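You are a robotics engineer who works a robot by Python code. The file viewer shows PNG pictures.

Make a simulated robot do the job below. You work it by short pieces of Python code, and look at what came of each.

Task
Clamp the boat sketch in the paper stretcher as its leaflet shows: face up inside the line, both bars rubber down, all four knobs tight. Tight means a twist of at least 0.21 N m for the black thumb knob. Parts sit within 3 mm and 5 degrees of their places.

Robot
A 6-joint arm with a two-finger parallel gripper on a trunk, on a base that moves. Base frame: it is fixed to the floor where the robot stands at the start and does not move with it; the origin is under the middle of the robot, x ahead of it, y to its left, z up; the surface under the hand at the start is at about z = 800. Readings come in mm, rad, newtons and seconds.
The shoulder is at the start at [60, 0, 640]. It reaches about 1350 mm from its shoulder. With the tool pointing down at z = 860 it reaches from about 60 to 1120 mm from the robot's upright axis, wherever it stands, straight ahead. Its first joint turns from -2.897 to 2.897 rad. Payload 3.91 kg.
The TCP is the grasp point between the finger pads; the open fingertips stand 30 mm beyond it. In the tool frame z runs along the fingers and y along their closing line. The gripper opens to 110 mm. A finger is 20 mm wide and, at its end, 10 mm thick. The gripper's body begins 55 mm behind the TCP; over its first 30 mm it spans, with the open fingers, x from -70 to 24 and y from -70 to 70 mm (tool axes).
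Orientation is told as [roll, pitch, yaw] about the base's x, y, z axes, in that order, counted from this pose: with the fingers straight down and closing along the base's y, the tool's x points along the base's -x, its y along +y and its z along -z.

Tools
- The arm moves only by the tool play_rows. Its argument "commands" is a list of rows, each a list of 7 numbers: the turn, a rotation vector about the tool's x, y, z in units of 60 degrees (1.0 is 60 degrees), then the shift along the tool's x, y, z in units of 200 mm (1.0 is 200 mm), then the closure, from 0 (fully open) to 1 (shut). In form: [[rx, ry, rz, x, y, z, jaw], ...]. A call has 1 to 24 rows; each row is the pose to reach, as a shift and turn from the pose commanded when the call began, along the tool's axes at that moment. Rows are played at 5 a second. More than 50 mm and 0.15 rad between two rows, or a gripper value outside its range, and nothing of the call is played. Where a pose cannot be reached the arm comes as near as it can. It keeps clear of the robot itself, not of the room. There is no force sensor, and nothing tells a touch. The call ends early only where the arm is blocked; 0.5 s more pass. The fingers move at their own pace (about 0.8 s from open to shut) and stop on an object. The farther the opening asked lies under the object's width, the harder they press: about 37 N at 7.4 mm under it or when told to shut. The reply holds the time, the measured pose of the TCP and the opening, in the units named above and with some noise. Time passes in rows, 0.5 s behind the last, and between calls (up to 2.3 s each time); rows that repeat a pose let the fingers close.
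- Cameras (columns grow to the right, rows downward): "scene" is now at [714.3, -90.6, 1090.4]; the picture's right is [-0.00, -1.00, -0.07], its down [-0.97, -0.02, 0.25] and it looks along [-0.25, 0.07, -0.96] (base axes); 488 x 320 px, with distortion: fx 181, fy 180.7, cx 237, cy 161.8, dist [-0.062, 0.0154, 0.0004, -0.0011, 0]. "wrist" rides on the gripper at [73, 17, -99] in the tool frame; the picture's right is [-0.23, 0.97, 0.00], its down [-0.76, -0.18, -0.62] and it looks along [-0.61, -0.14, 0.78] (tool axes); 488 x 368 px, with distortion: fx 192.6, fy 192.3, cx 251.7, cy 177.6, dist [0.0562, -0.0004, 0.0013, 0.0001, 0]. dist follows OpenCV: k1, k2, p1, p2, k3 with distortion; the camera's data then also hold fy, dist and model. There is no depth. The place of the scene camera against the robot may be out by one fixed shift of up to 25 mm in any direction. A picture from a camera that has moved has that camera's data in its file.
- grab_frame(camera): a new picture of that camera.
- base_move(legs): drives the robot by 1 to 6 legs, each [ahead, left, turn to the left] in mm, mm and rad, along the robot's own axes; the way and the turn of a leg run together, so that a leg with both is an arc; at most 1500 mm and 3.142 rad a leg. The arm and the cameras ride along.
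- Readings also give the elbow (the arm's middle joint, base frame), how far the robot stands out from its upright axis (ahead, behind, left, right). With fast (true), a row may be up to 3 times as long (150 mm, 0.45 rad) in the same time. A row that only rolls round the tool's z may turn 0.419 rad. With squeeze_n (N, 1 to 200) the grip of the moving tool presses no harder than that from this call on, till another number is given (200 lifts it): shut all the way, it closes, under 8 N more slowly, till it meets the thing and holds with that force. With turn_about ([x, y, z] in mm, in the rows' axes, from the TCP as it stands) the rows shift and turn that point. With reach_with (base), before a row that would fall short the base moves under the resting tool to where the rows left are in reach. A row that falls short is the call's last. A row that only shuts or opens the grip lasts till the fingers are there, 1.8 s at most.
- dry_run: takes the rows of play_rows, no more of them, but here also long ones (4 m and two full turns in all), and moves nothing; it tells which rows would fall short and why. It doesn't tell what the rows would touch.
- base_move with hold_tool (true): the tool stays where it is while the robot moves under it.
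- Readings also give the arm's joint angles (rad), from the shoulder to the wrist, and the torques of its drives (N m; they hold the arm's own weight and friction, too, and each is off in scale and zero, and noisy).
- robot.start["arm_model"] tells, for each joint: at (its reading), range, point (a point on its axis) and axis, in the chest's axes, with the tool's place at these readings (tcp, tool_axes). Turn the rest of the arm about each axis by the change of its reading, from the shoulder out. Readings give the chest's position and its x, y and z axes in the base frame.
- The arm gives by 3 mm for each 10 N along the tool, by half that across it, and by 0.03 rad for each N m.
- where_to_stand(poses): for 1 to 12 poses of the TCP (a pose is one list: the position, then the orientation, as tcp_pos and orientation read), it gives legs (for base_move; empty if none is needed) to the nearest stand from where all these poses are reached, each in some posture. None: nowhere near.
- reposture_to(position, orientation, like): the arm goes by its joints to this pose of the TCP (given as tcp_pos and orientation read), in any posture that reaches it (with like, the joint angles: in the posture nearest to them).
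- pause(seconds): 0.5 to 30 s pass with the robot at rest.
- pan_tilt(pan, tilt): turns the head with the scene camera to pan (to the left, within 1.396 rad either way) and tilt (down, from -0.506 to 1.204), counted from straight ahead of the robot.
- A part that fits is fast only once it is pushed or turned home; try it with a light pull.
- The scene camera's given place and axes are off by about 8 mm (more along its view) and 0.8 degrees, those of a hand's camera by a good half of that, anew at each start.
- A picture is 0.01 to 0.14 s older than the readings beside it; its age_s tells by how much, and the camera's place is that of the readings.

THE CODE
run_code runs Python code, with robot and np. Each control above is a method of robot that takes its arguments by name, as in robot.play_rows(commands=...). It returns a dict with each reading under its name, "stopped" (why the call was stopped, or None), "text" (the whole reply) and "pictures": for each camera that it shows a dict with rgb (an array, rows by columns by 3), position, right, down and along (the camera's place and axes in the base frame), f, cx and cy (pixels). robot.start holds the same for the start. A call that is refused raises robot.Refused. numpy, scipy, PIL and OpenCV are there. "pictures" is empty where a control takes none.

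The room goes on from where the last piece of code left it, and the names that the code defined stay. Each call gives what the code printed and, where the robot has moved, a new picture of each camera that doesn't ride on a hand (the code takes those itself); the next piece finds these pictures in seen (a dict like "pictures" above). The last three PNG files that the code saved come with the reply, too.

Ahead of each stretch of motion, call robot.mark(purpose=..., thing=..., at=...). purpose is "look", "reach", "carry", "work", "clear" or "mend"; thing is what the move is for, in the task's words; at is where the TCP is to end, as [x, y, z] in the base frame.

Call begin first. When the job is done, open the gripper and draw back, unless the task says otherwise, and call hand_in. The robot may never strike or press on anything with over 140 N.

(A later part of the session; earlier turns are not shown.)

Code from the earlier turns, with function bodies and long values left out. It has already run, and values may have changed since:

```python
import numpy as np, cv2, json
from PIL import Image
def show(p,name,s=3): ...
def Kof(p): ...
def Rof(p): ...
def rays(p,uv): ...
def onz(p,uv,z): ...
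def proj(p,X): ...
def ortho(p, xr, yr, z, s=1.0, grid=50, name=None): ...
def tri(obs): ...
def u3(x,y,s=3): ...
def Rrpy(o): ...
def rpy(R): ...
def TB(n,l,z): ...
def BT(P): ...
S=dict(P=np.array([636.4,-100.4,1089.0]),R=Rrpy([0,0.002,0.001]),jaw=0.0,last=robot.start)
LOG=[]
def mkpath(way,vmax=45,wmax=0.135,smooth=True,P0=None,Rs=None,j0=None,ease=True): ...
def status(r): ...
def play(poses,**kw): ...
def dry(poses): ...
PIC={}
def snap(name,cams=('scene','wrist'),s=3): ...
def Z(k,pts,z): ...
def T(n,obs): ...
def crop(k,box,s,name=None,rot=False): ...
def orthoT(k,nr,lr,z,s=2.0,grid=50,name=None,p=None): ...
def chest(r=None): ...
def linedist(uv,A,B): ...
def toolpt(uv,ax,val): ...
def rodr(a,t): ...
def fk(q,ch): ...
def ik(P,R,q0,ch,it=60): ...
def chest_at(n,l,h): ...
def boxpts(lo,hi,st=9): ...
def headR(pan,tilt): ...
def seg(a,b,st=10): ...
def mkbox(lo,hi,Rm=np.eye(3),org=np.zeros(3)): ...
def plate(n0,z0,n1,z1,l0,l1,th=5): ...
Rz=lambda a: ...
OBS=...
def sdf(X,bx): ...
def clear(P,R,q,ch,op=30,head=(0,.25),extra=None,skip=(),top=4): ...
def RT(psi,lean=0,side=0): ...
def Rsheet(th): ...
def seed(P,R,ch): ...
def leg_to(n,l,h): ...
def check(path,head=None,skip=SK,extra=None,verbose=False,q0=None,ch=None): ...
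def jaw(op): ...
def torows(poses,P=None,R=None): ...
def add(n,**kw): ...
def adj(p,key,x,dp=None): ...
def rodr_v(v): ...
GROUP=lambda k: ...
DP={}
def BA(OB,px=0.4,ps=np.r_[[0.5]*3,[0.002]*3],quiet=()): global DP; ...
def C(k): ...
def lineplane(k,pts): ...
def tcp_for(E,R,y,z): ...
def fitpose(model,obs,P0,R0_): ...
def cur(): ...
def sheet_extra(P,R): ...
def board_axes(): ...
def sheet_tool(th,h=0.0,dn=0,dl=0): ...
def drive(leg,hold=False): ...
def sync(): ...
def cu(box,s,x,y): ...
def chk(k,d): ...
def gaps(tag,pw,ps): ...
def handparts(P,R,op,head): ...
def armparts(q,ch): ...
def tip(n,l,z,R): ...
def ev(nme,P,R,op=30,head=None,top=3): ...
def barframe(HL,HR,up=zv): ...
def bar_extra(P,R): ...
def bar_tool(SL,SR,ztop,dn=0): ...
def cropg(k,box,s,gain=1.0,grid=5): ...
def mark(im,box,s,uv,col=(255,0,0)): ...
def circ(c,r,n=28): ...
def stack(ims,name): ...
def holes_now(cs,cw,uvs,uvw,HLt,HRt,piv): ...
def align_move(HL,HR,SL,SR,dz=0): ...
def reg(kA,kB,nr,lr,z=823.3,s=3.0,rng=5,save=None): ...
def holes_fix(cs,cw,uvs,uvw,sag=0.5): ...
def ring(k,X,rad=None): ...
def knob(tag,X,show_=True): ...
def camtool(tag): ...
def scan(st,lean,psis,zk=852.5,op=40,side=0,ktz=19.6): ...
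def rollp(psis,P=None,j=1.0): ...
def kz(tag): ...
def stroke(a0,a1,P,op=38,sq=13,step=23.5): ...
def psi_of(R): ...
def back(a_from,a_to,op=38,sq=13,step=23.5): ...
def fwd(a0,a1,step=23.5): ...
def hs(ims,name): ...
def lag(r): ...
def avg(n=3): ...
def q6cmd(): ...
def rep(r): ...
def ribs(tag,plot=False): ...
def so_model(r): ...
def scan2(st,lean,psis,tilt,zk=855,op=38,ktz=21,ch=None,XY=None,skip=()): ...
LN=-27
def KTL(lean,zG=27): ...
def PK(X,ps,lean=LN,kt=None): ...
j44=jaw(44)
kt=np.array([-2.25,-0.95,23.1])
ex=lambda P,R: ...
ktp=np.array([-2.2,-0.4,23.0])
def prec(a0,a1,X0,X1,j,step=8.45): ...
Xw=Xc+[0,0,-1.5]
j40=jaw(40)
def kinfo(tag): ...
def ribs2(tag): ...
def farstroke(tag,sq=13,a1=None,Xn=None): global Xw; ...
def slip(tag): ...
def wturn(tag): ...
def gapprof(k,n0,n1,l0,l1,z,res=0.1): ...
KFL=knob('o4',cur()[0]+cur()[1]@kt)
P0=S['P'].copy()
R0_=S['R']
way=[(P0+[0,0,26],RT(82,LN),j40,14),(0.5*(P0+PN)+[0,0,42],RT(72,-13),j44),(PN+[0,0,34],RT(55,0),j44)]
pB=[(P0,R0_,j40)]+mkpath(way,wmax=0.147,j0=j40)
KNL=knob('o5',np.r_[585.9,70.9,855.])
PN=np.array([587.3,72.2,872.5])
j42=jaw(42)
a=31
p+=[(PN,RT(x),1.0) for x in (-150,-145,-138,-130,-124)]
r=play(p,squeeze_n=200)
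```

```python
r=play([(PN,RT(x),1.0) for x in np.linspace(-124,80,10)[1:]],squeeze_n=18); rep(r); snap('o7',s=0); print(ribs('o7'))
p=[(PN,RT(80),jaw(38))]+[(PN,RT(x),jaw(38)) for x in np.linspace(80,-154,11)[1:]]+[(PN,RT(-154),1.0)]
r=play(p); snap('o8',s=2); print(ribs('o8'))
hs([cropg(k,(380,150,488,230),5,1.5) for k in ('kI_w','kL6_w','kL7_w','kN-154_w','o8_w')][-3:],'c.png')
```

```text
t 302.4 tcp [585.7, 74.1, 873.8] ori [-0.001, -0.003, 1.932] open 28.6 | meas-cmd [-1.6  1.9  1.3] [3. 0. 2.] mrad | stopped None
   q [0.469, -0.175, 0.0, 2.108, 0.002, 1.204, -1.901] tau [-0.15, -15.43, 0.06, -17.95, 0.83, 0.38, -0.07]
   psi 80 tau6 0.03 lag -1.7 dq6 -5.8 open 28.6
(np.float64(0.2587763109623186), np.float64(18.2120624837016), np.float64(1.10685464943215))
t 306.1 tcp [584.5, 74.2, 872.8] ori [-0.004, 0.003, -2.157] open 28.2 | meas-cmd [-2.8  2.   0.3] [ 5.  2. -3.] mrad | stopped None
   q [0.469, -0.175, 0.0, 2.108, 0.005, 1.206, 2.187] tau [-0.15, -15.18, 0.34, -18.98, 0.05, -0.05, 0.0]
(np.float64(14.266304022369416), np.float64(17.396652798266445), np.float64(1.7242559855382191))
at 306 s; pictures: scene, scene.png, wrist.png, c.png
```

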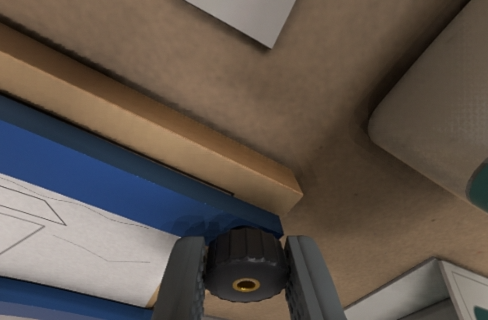

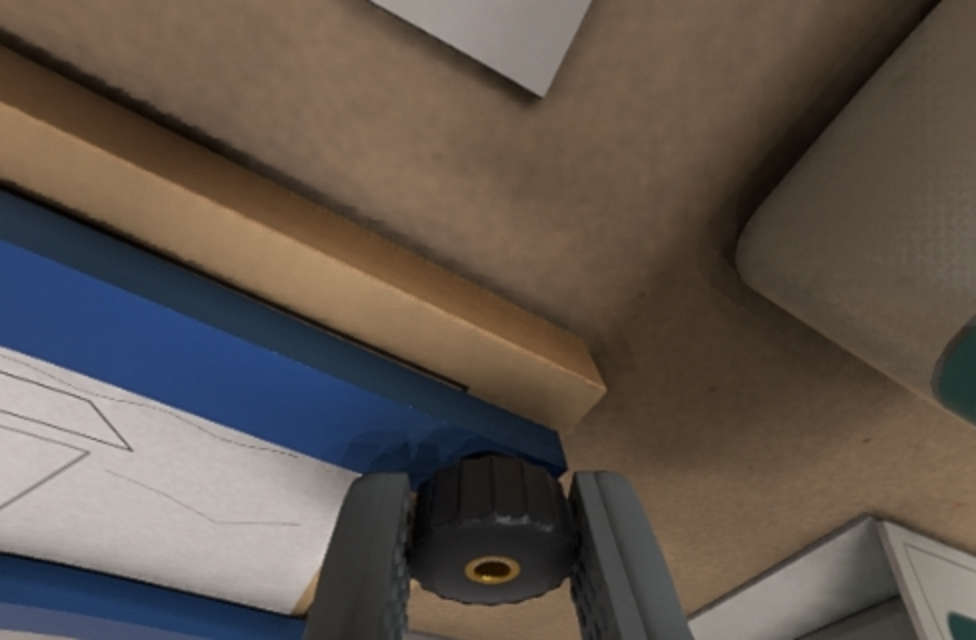

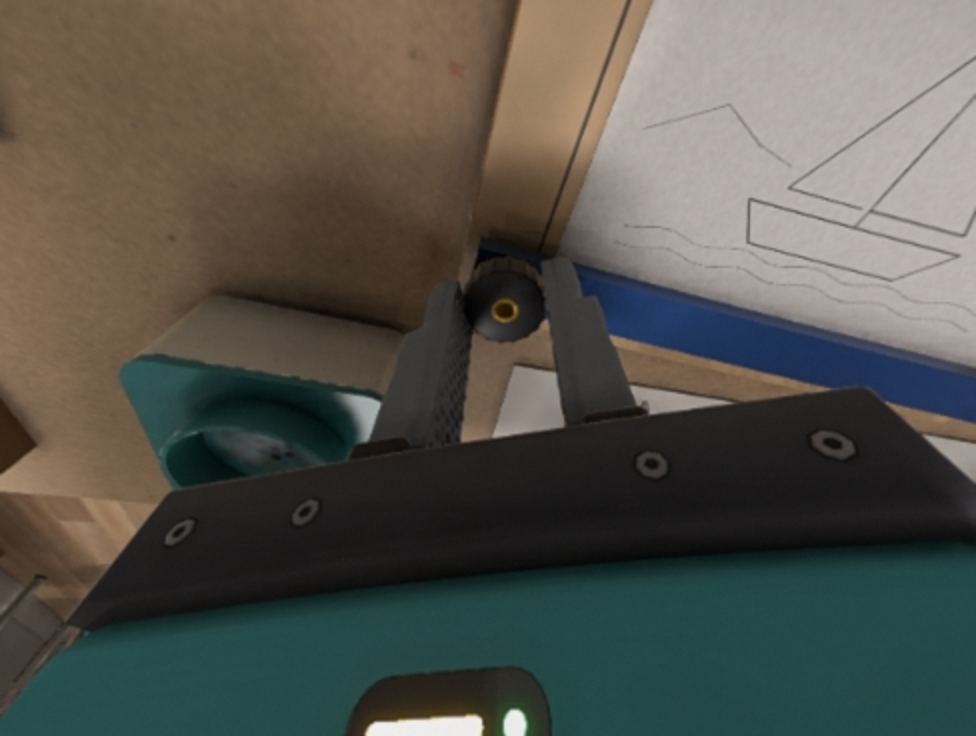

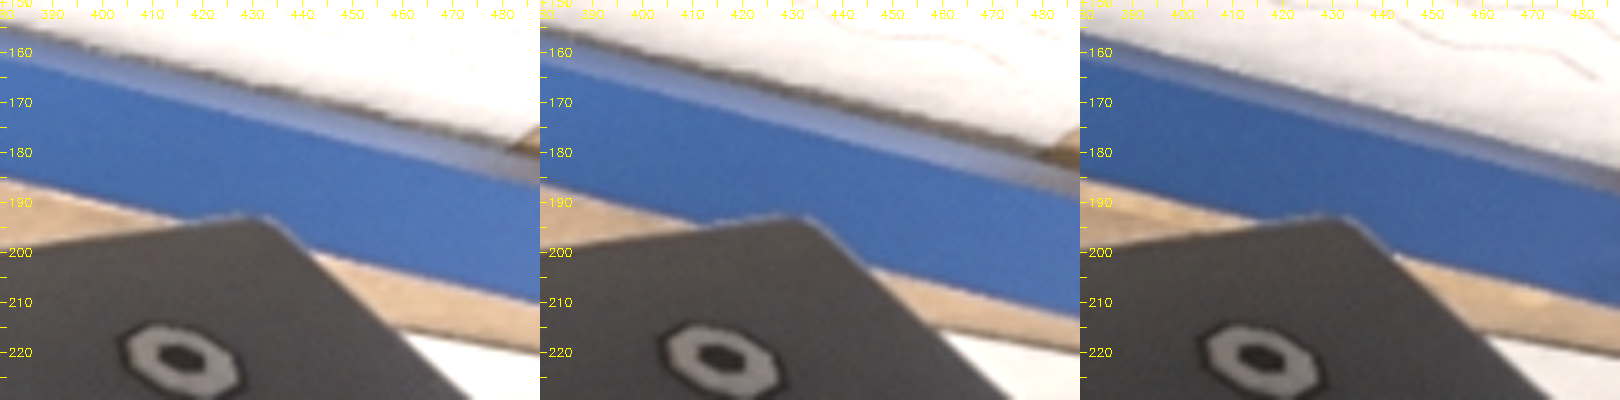

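```python
r=play([(PN,RT(x),1.0) for x in np.linspace(-154,80,11)[1:]]); rep(r); snap('o9',s=3); print(ribs('o9'))
K=knob('o9',cur()[0]+cur()[1]@np.array([0.1,-1.5,18.]))
for r_ in LOG:
    if 28<r_['t']<52: print(r_['t'],np.round(BT(np.array(r_['tcp_pos'])),1),r_['opening'],np.round(r_['orientation'],2),r_['joint torques'])
```

```text
t 308.8 tcp [585.4, 74.2, 873.5] ori [-0.003, -0.006, 1.936] open 28.2 | meas-cmd [-1.9  2.   1. ] [ 7. -1.  6.] mrad | stopped None
   q [0.469, -0.175, 0.0, 2.108, 0.007, 1.204, -1.904] tau [1.38, -14.09, 0.19, -17.38, -0.18, 0.38, 0.15]
   psi 80 tau6 0.25 lag -5.7 dq6 -7.9 open 28.2
(np.float64(14.630014339769584), np.float64(12.113353343810559), np.float64(0.9388958043099338))
o9 ring px [291.17 246.38] 26.5 [252.14 155.07] 12.8 nlz [ 542.81 -234.76  854.88] [0.5, 0.5] in tool [ 0.54 -1.2  18.62]
29.5 [404.  164.7 898.3] 0.1 [ 1.1  -0.   -2.61] [1.19, -14.52, 0.64, -16.58, -0.66, 1.49, -0.21]
33.1 [ 592.3 -102.7 1085.7] 0.1 [ 0.58  0.   -2.75] [1.02, -14.52, 0.01, -19.47, -1.01, 0.51, -0.12]
34.9 [ 586.1 -307.5 1086.7] 0.1 [ 0.57  0.   -2.75] [0.98, -14.73, 0.13, -19.07, -0.96, 0.51, -0.17]
36.3 [ 621.2 -322.3  995.9] 0.1 [ 0.7  -0.   -2.65] [1.05, -18.05, 0.1, -18.98, -1.02, 0.56, -0.11]
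37.0 [ 622.2 -319.9  990.1] 0.1 [ 0.7  -0.   -2.65] [0.87, -18.21, 0.19, -18.62, -1.05, 0.63, -0.17]
40.3 [ 622.6 -257.7  864.8] 25.7 [ 0.7  -0.   -2.64] [1.02, -21.2, 0.24, -18.06, -0.77, 0.72, -0.2]
43.6 [ 621.8 -252.5  863.9] 5.4 [ 0.7  -0.01 -2.65] [2.48, -21.41, 0.35, -17.09, -1.04, 1.11, -0.18]
44.6 [ 621.9 -246.2  864.5] 5.2 [ 0.7  -0.01 -2.65] [1.09, -20.54, 0.03, -17.41, -0.73, 0.82, -0.1]
45.4 [ 621.5 -243.5  857.8] 5.2 [ 0.7  -0.01 -2.65] [0.93, -20.7, -0.04, -17.25, -0.69, 0.84, -0.13]
47.0 [ 620.4 -235.   902.6] 30.2 [ 0.7  -0.01 -2.65] [1.46, -20.39, -0.44, -18.52, -1.08, 0.95, -0.03]
49.1 [ 590.7 -319.7  965. ] 40.1 [ 0.   -0.    2.89] [1.08, -14.86, -0.26, -18.94, -0.13, 0.45, -0.22]
51.9 [ 591.  -319.2  965.7] 49.8 [ 0.    0.   -1.07] [1.81, -14.58, 0.02, -19.59, -0.27, 0.34, -0.11]
at 309 s; pictures: scene, scene.png, wrist.png
```

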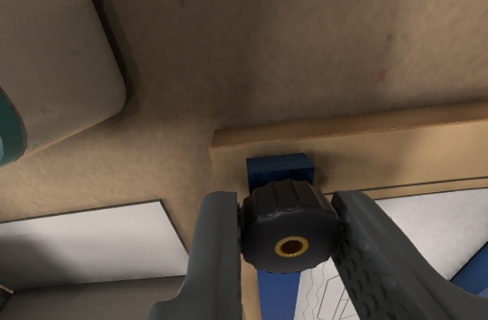

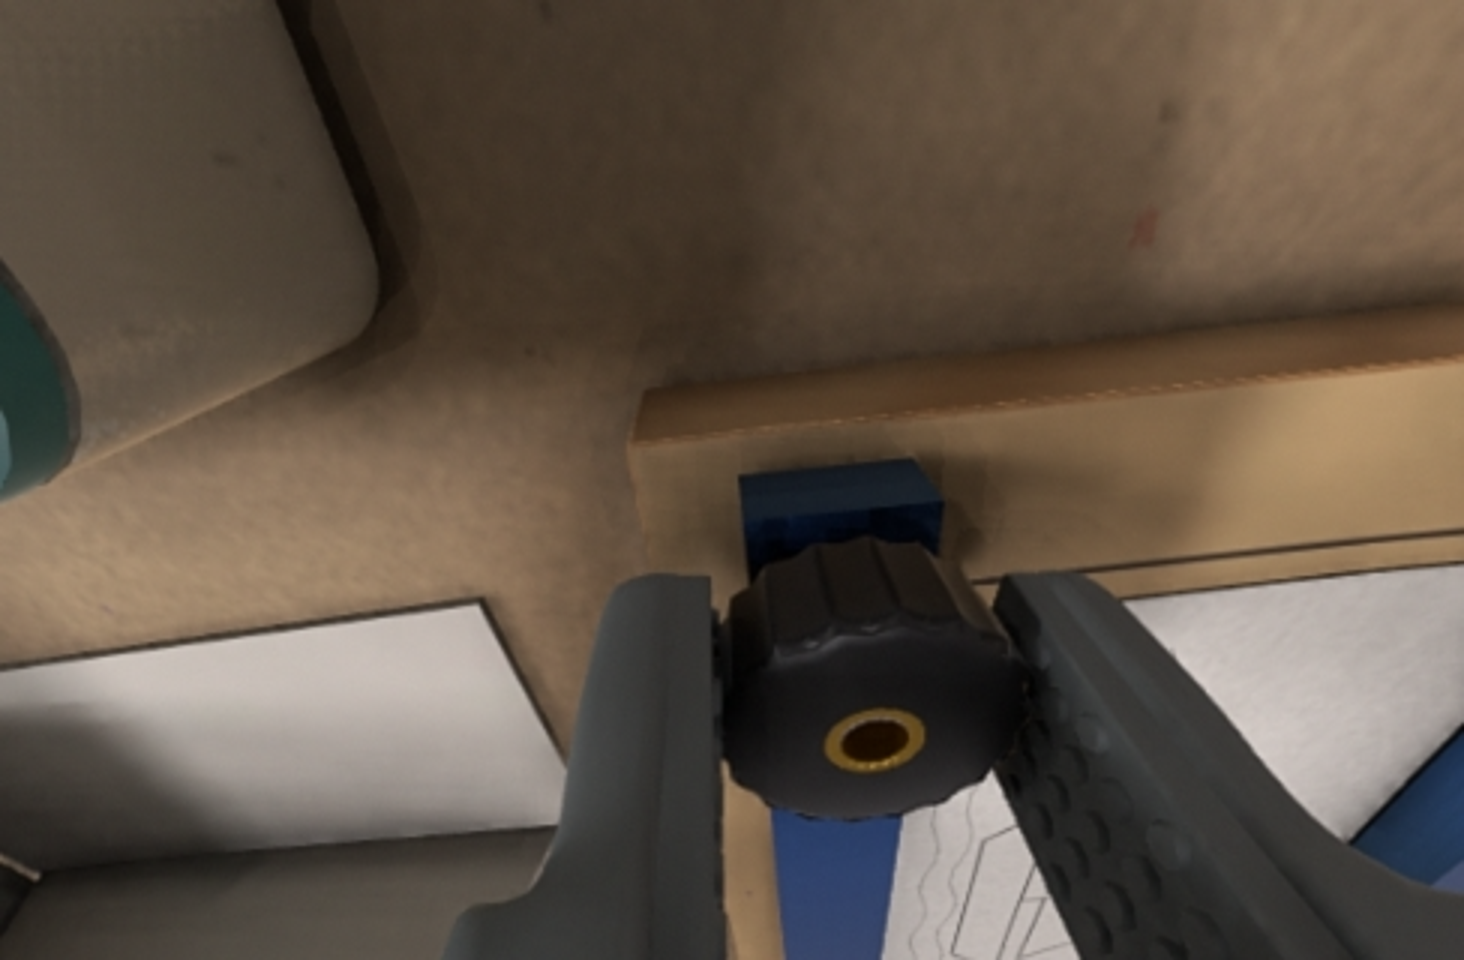

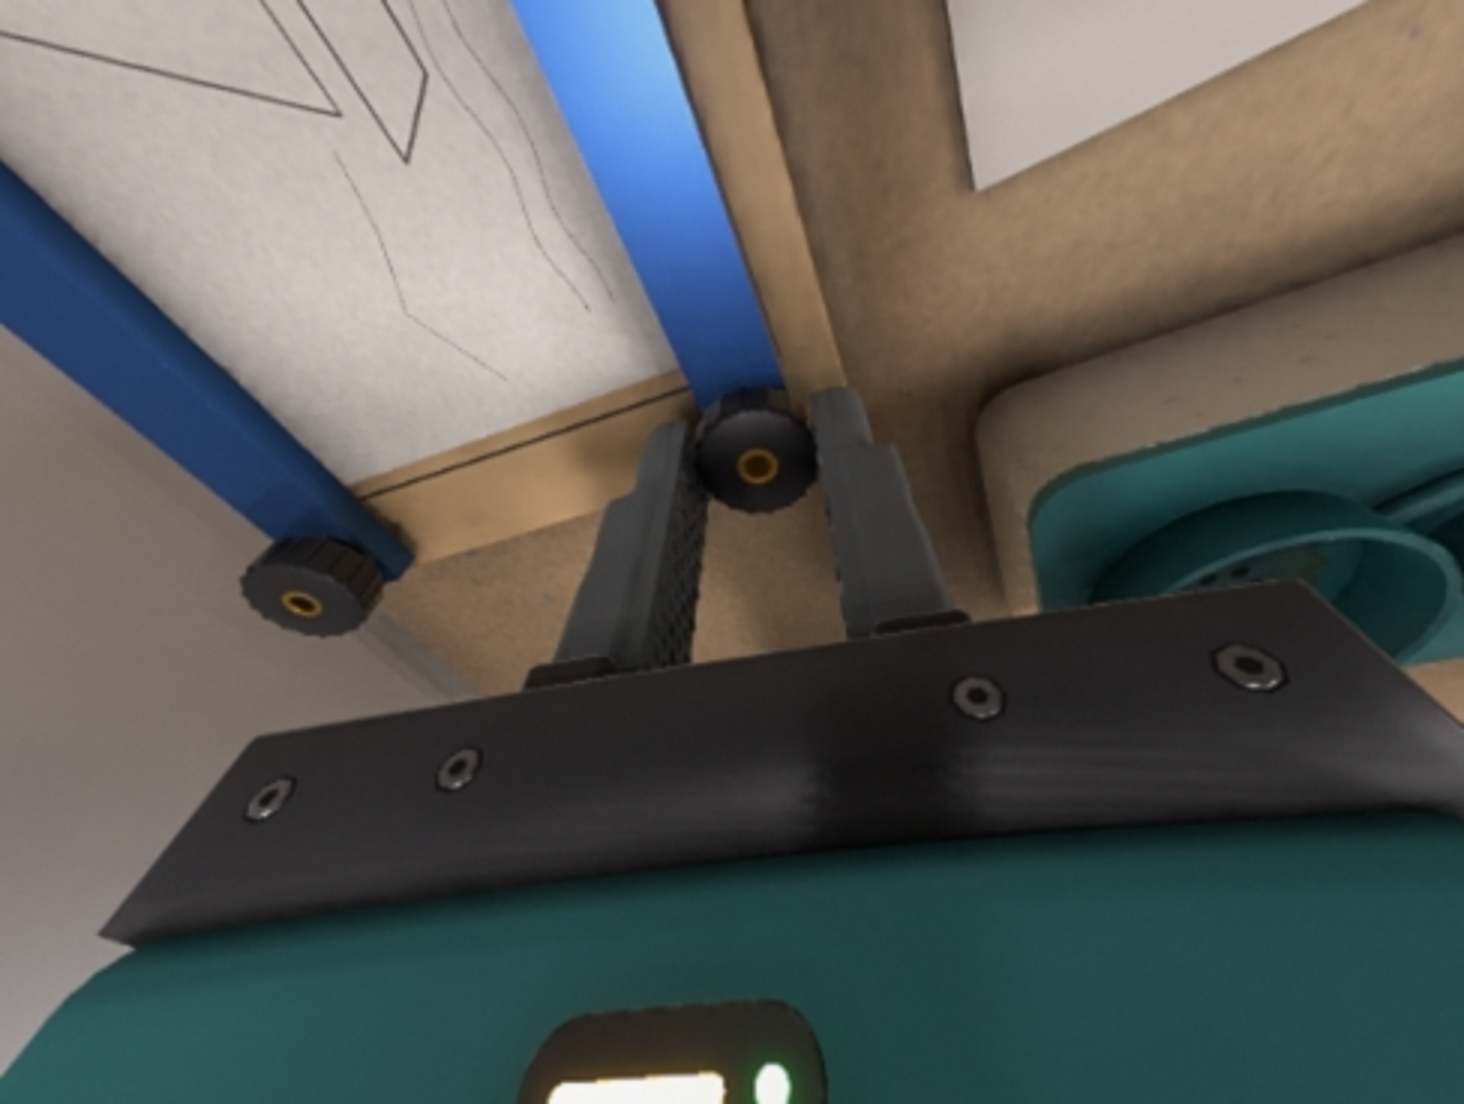

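```python
a=orthoT('kE_w',(510,700),(-360,-210),824.5,s=4.5,grid=0); b=orthoT('o9_w',(510,700),(-360,-210),824.5,s=4.5,grid=0)
hs([a,b],'c.png')
for k,pts in dict(kE_w=[(381,185),(440,326),(529,384),(386,152),(444,190),(464,115),(607,321)],o9_w=[(336,150),(405,313),(506,379),(340,115),(406,162),(427,74),(588,309)]).items():
    print(k); print(np.round(Z(k,pts,824.5)[:,:2],1).tolist())
```

```text
kE_w
[[599.9, -314.5], [610.8, -285.5], [599.9, -263.6], [594.0, -318.6], [587.8, -308.6], [574.1, -317.4], [570.3, -269.9]]
o9_w
[[600.0, -318.5], [612.0, -289.2], [600.9, -266.7], [594.6, -322.3], [588.7, -312.1], [574.5, -321.0], [571.2, -273.7]]
at 309 s; pictures: c.png
```

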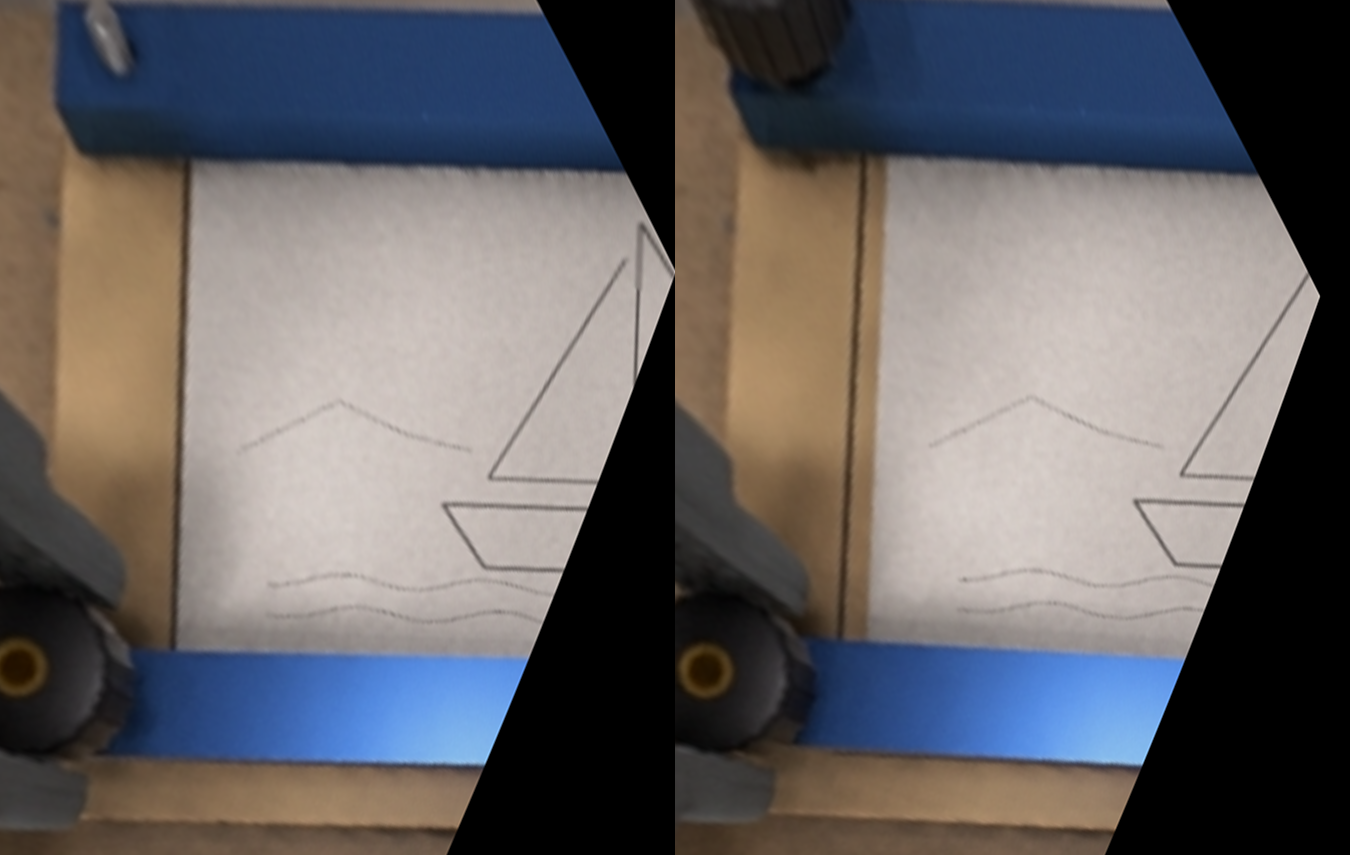

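```python
for r_ in LOG:
    if 52<r_['t']<62: print(r_['t'],np.round(BT(np.array(r_['tcp_pos'])),1),r_['opening'],np.round(r_['orientation'],2),r_['joint torques'])
j50=jaw(50); P0=S['P'].copy(); Rn=RT(87.4)
Ph=TB(608,-305,884)
pC=[(P0,RT(80),j44)]+mkpath([(P0+[0,0,26],RT(80),j44,14),(0.4*P0+0.6*Ph+[0,0,26],RT(85),j50,30),(Ph,Rn,j50,25)],j0=j44)
check(pC[2:])
robot.mark(purpose='mend',thing='boat sketch: slide back inside the line',at=[float(x) for x in TB(606,-300,857)])
play(pC); snap('p0',s=3)
```

```text
56.6 [ 589.9 -317.9  965.4] 49.8 [ 0.    0.   -1.07] [1.24, -23.32, -0.02, -19.4, -0.29, 0.16, -0.01]
59.2 [ 603.5 -321.7  856.7] 49.8 [ 0.    0.   -1.07] [0.62, -21.24, 0.22, -13.31, -0.28, 0.39, -0.08]
60.2 [ 602.5 -319.4  856.3] 49.9 [ 0.   -0.   -1.06] [0.25, -23.75, 0.09, -14.62, 0.27, 0.41, 0.07]
rows 5 worst [((13, 0), ('finger', 'kNL')), ((22, 4), ('finger', 'bar2')), ((25, 0), ('finger', 'fount')), ((26, 0), ('head', 'cup')), ((29, 0), ('finger', 'sNL')), ((29, 4), ('finger', 'bar1')), ((40, 4), ('head', 'kFL'))] q end [ 0.52 -0.01  1.94 -0.    1.22 -2.08]
t 311.0 tcp [678.0, 47.7, 883.9] ori [-0.002, -0.004, 2.058] open 50.3 | meas-cmd [-0.6  0.7 -0.1] [ 4.  0. -1.] mrad | stopped None
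   q [0.522, -0.024, 0.0, 1.941, 0.005, 1.222, -2.079] tau [1.61, -23.8, -0.44, -18.65, 0.12, 0.24, 0.12]
at 311 s; pictures: scene, scene.png, wrist.png
```

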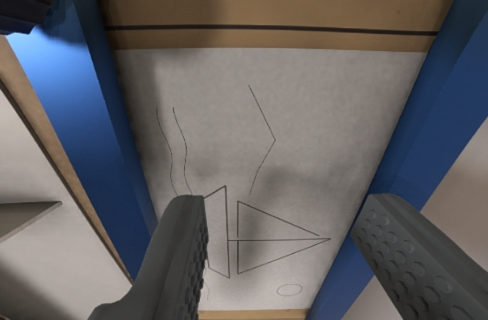

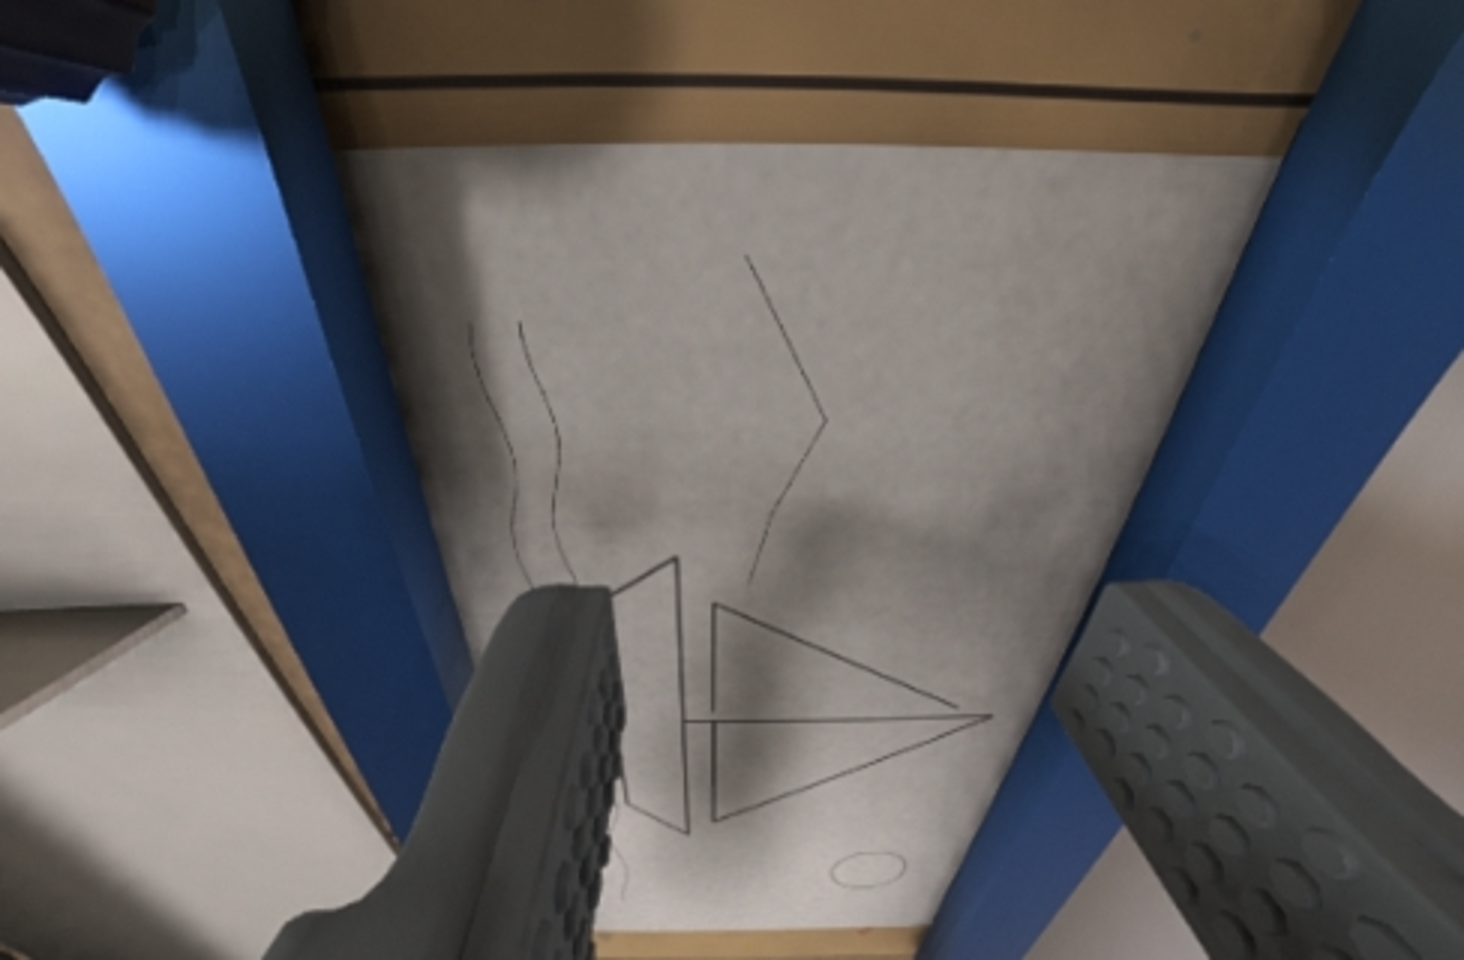

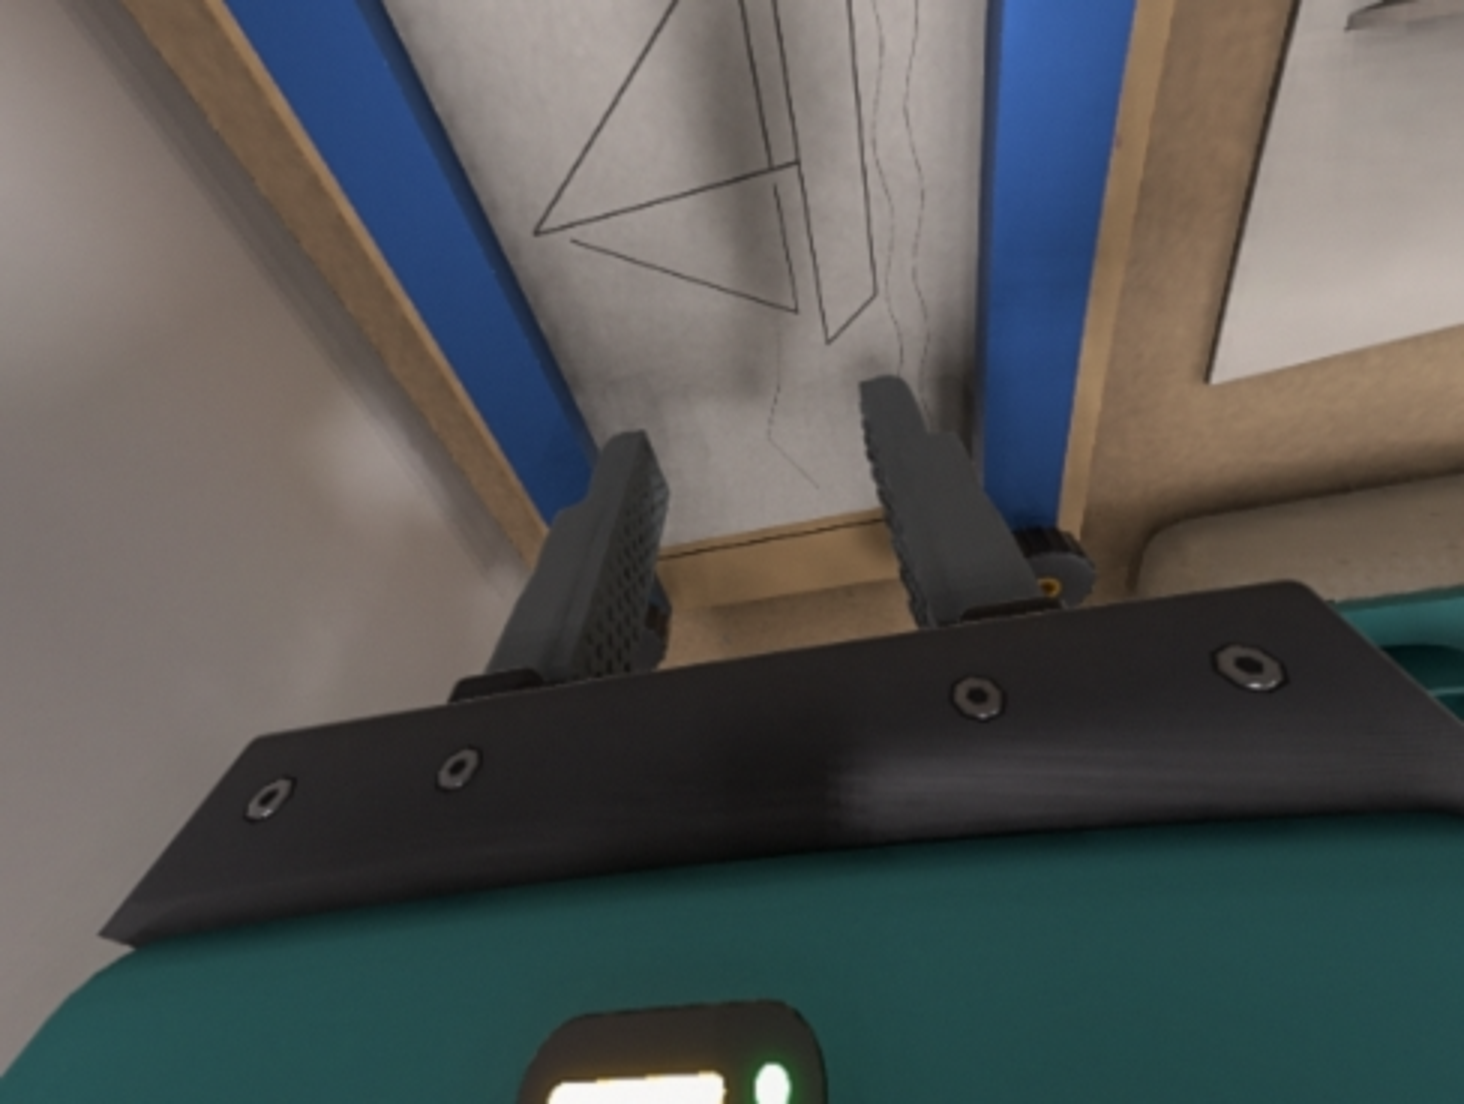

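```python
for k in PIC:
    if k.endswith('_s') and 'reading' in PIC[k]:
        t=BT(np.array(PIC[k]['reading']['tcp_pos']))
        if t[1]<-200 and t[2]>880 and k[0] not in 'mno': print(k,np.round(t),PIC[k]['reading']['head pan, tilt'],end=' | ')
hs([orthoT('p0_s',(510,700),(-480,-210),824.5,s=3.5,grid=50),orthoT('p0_w',(510,700),(-480,-210),824.5,s=3.5,grid=50)],'c.png')
```

```text
p0_s [ 608. -304.  884.] [-0.002, 0.515] | Traceback (most recent call last):
  File "code128", line 4, in <module>
    if t[1]<-200 and t[2]>880 and k[0] not in 'mno': print(k,np.round(t),PIC[k]['reading']['head pan, tilt'],end=' | ')
                                                                         ~~~~~~~~~~~~~~~~~^^^^^^^^^^^^^^^^^^
KeyError: 'head pan, tilt'
at 311 s; pictures: none, as the robot has not moved
```

```python
for k in list(PIC):
    if k.endswith('_s') and 'reading' in PIC[k]:
        t=BT(np.array(PIC[k]['reading']['tcp_pos']))
        if t[1]<-200 and t[2]>880 and k[0] not in 'mno': print(k,np.round(t),end=' | ')
print(); print(list(PIC)[:80])
hs([orthoT('p0_s',(510,700),(-480,-210),824.5,s=3.5,grid=50),orthoT('p0_w',(510,700),(-480,-210),824.5,s=3.5,grid=50)],'c.png')
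```

```text
p0_s [ 608. -304.  884.] | p1_s [ 497. -411. 1089.] | p2_s [ 497. -411. 1089.] | leaf_s [ 119. -448. 1047.] | leaf2_s [ 119. -448. 1047.] | side_s [ 119. -448. 1047.] | st_s [ 121. -448. 1049.] | sG_s [ 586. -307. 1087.] | sH_s [ 621. -322.  996.] | sH2_s [ 621. -322.  996.] | sI_s [ 622. -320.  990.] | sM_s [ 620. -235.  903.] | bA_s [ 590. -318.  965.] | bG_s [ 564. -298.  885.] | bH_s [ 538. -300.  885.] | bK_s [ 539. -306.  900.] | bO_s [ 647. -306.  884.] | bP_s [ 668. -308.  885.] | kA_s [ 644. -297.  916.] | kD_s [ 540. -236.  910.] | kE_s [ 540. -238.  884.] | 
['p0_s', 'p0_w', 'p1_s', 'p2_s', 'leaf_s', 'leaf_w', 'leaf2_s', 'side_s', 'st_s', 'st_w', 'sA_s', 'sA_w', 'sB_s', 'sB_w', 'sC_s', 'sC_w', 'sD_w', 'sE_s', 'sE_w', 'sF_s', 'sF_w', 'sG_s', 'sG_w', 'sH_s', 'sH_w', 'sH2_s', 'sH2_w', 'sI_s', 'sI_w', 'sJ_s', 'sJ_w', 'sK_s', 'sK_w', 'sL_s', 'sL_w', 'sM_s', 'sM_w', 'bA_s', 'bA_w', 'bB_s', 'bB_w', 'bC_s', 'bC_w', 'bD_s', 'bD_w', 'bE_s', 'bE_w', 'bF_s', 'bF_w', 'bG_s', 'bG_w', 'bH_s', 'bH_w', 'bI_s', 'bI_w', 'bJ_s', 'bJ_w', 'bK_s', 'bK_w', 'bL_s', 'bL_w', 'bM_s', 'bM_w', 'bN_s', 'bN_w', 'bO_s', 'bO_w', 'bP_s', 'bP_w', 'bQ_s', 'bQ_w', 'kA_s', 'kA_w', 'kB_s', 'kB_w', 'kC_s', 'kC_w', 'kD_s', 'kD_w', 'kE_s']
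at 311 s; pictures: c.png
```

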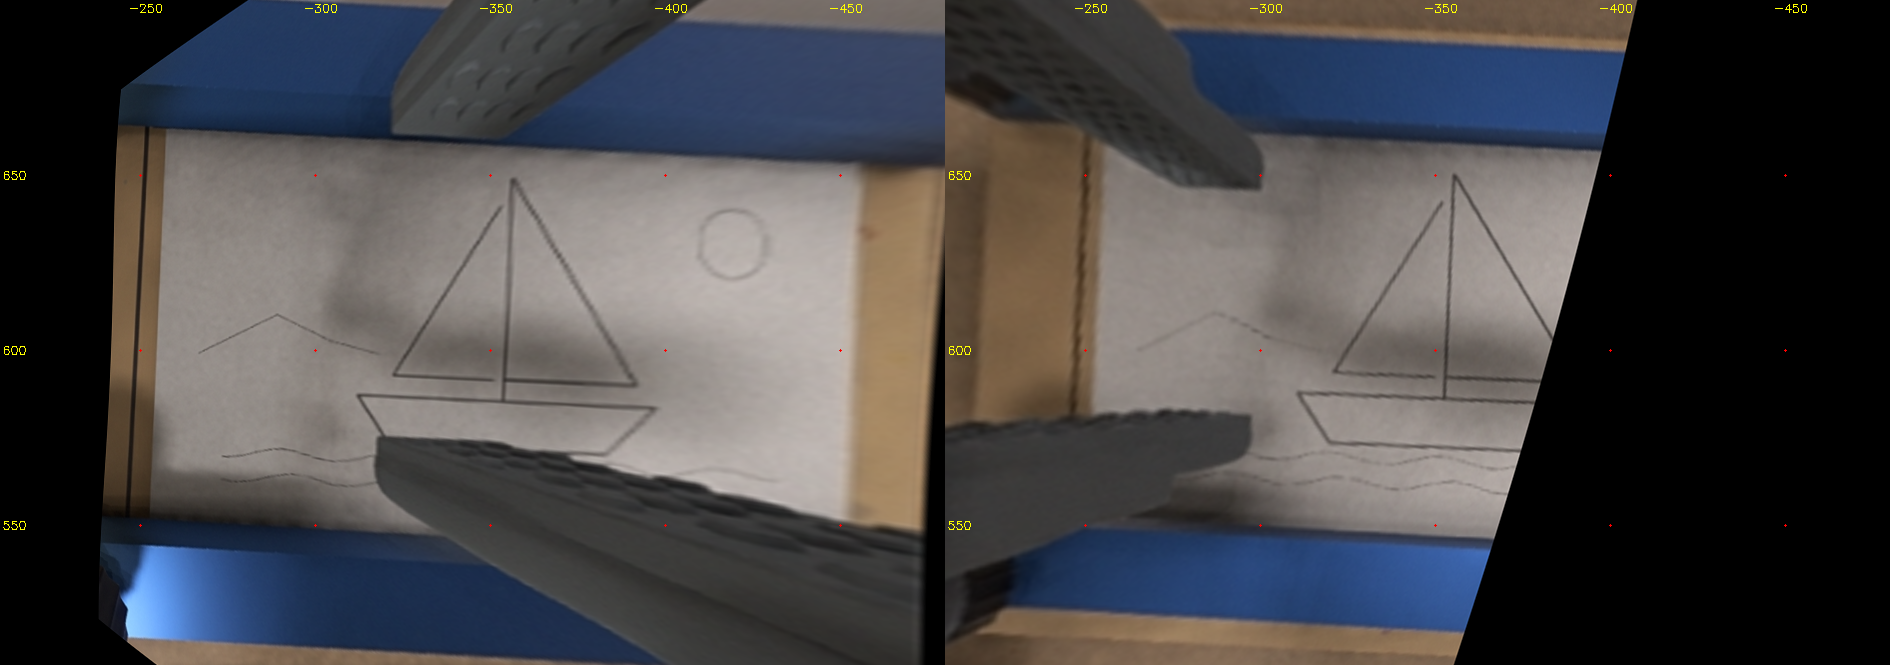

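```python
print(GROUP('p0_s'),DP.get(GROUP('p0_s')))
Image.fromarray(orthoT('bA_s',(505,700),(-495,-215),824.5,s=5,grid=50)).save('c.png')
Image.fromarray(orthoT('p0_s',(505,700),(-495,-215),824.5,s=5,grid=50)).save('d.png')
Image.fromarray(orthoT('p0_w',(505,700),(-495,-215),824.5,s=5,grid=50)).save('e.png')
```

```text
p [-0.14  0.06 -0.12 -0.    0.    0.  ]
at 311 s; pictures: c.png, d.png, e.png
```

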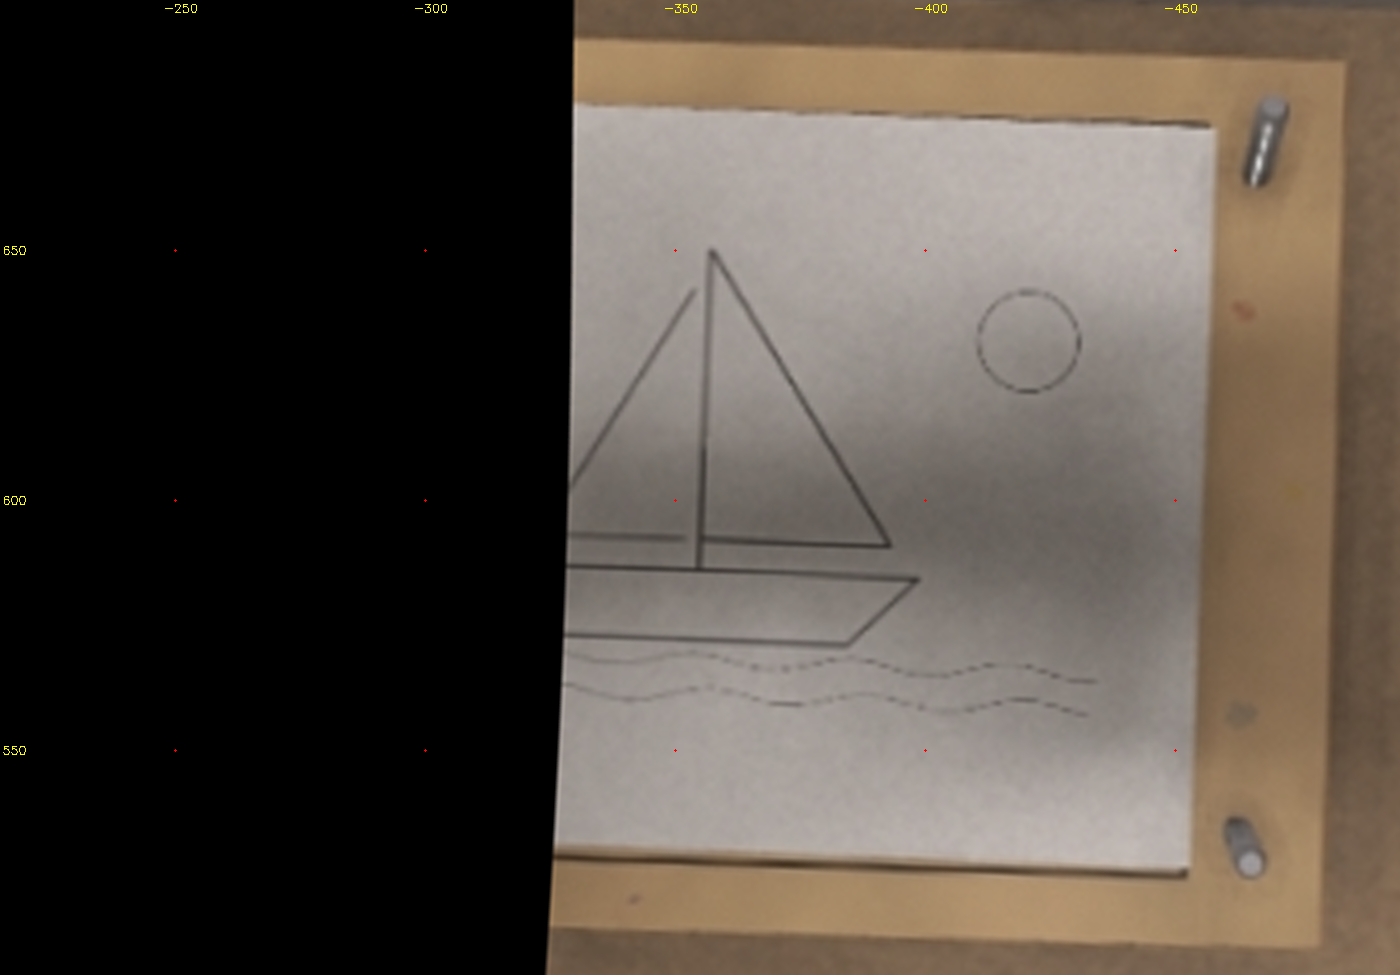

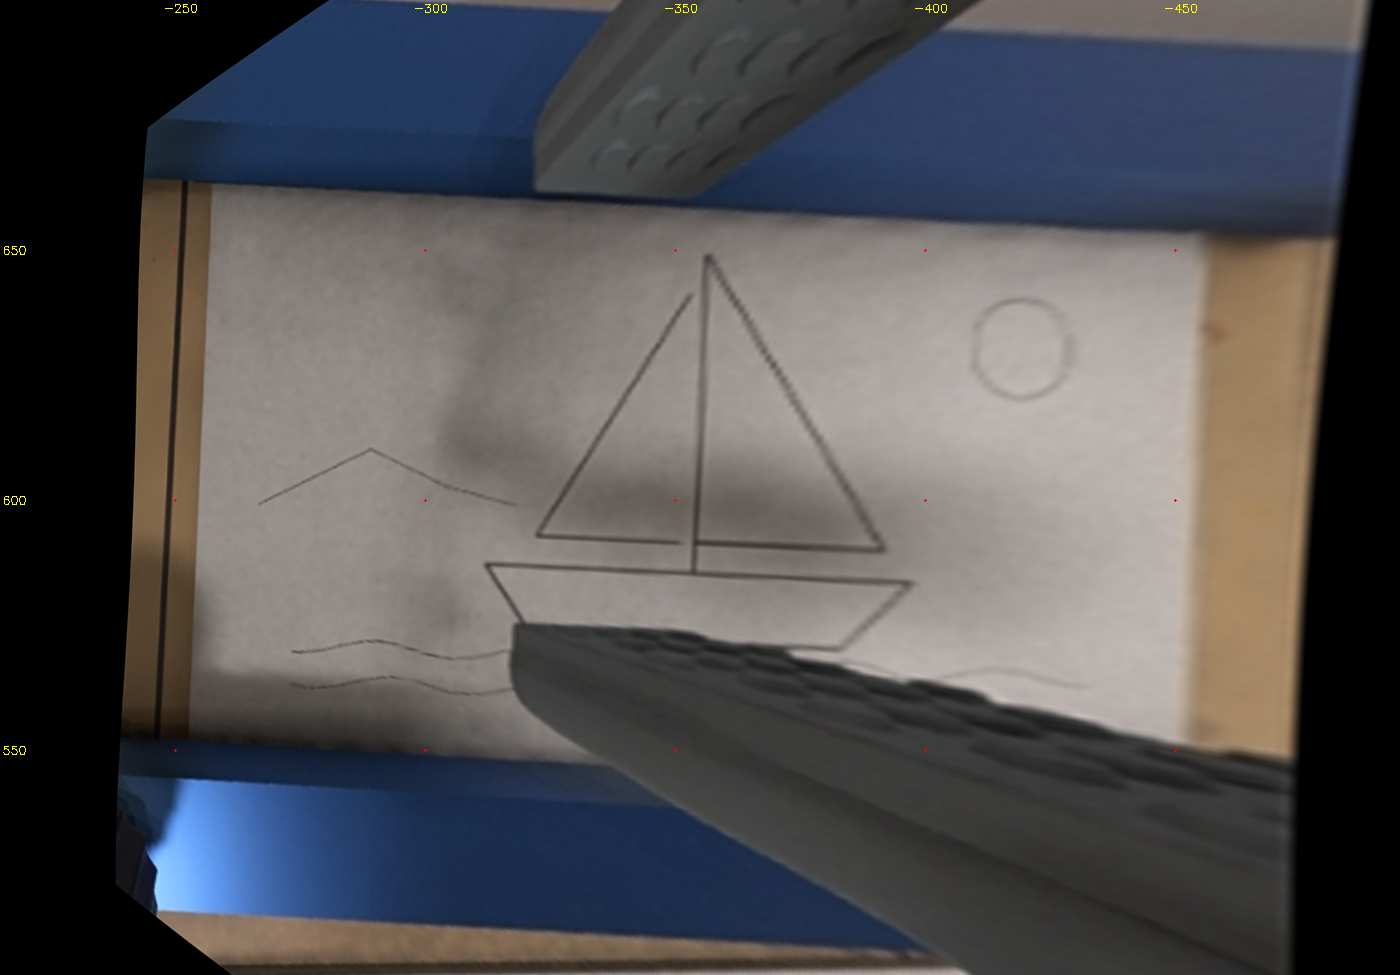

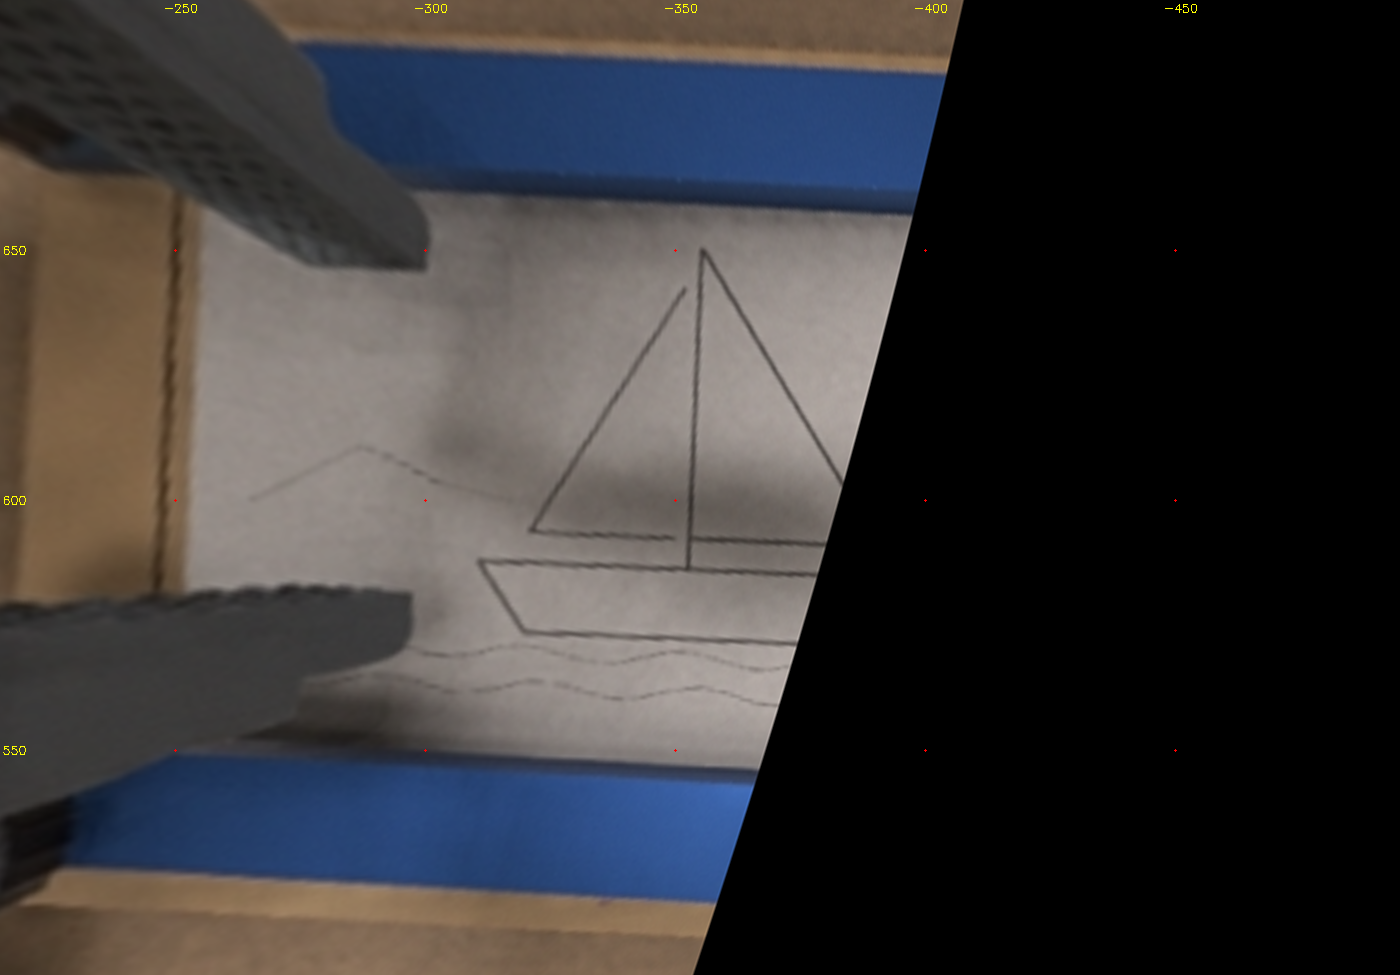

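```python
def gaps(k,ns=(575,605,635),z=824.5,lr=(-262,-240)):
    out=[]
    for n in ns:
        ls,o=gapprof(k,n-4,n+4,lr[0],lr[1],z,res=0.05); pr=o.mean(0); g=pr.mean(1); sat=(pr[:,0]-pr[:,2])/(pr[:,0]+1)
        i=np.argmin(np.where(ls>lr[0]+3,g,1e9)); s0=np.median(sat[:30]); s1=np.median(sat[min(len(sat)-10,i+40):]); 
        j=np.argmax(sat>(s0+s1)/2); out.append((round(ls[i],1),round(ls[j],1),round(ls[i]-ls[j],2)))
    return out
print(gaps('p0_s'))
Pp=TB(607,-296,852.2)
play(mkpath([(Pp+[0,0,9],Rn,j50,14),(Pp,Rn,j50,4)]))
snap('q1',s=2); print(gaps('q1_s',ns=(585,600,615)))
```

```text
[(np.float64(-240.8), np.float64(-262.0), np.float64(21.2)), (np.float64(-241.4), np.float64(-262.0), np.float64(20.6)), (np.float64(-241.2), np.float64(-262.0), np.float64(20.8))]
t 312.1 tcp [673.1, 55.8, 855.0] ori [-0.001, -0.005, 2.061] open 50.3 | meas-cmd [-0.   1.6  2.8] [5. 1. 2.] mrad | stopped None
   q [0.508, -0.019, 0.0, 1.99, 0.003, 1.169, -2.066] tau [0.62, -19.58, 0.73, -14.01, -0.02, 0.51, -0.02]
[(np.float64(-248.4), np.float64(-254.3), np.float64(5.85)), (np.float64(-248.7), np.float64(-254.5), np.float64(5.8)), (np.float64(-249.2), np.float64(-254.8), np.float64(5.6))]
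at 312 s; pictures: scene, scene.png, wrist.png
```

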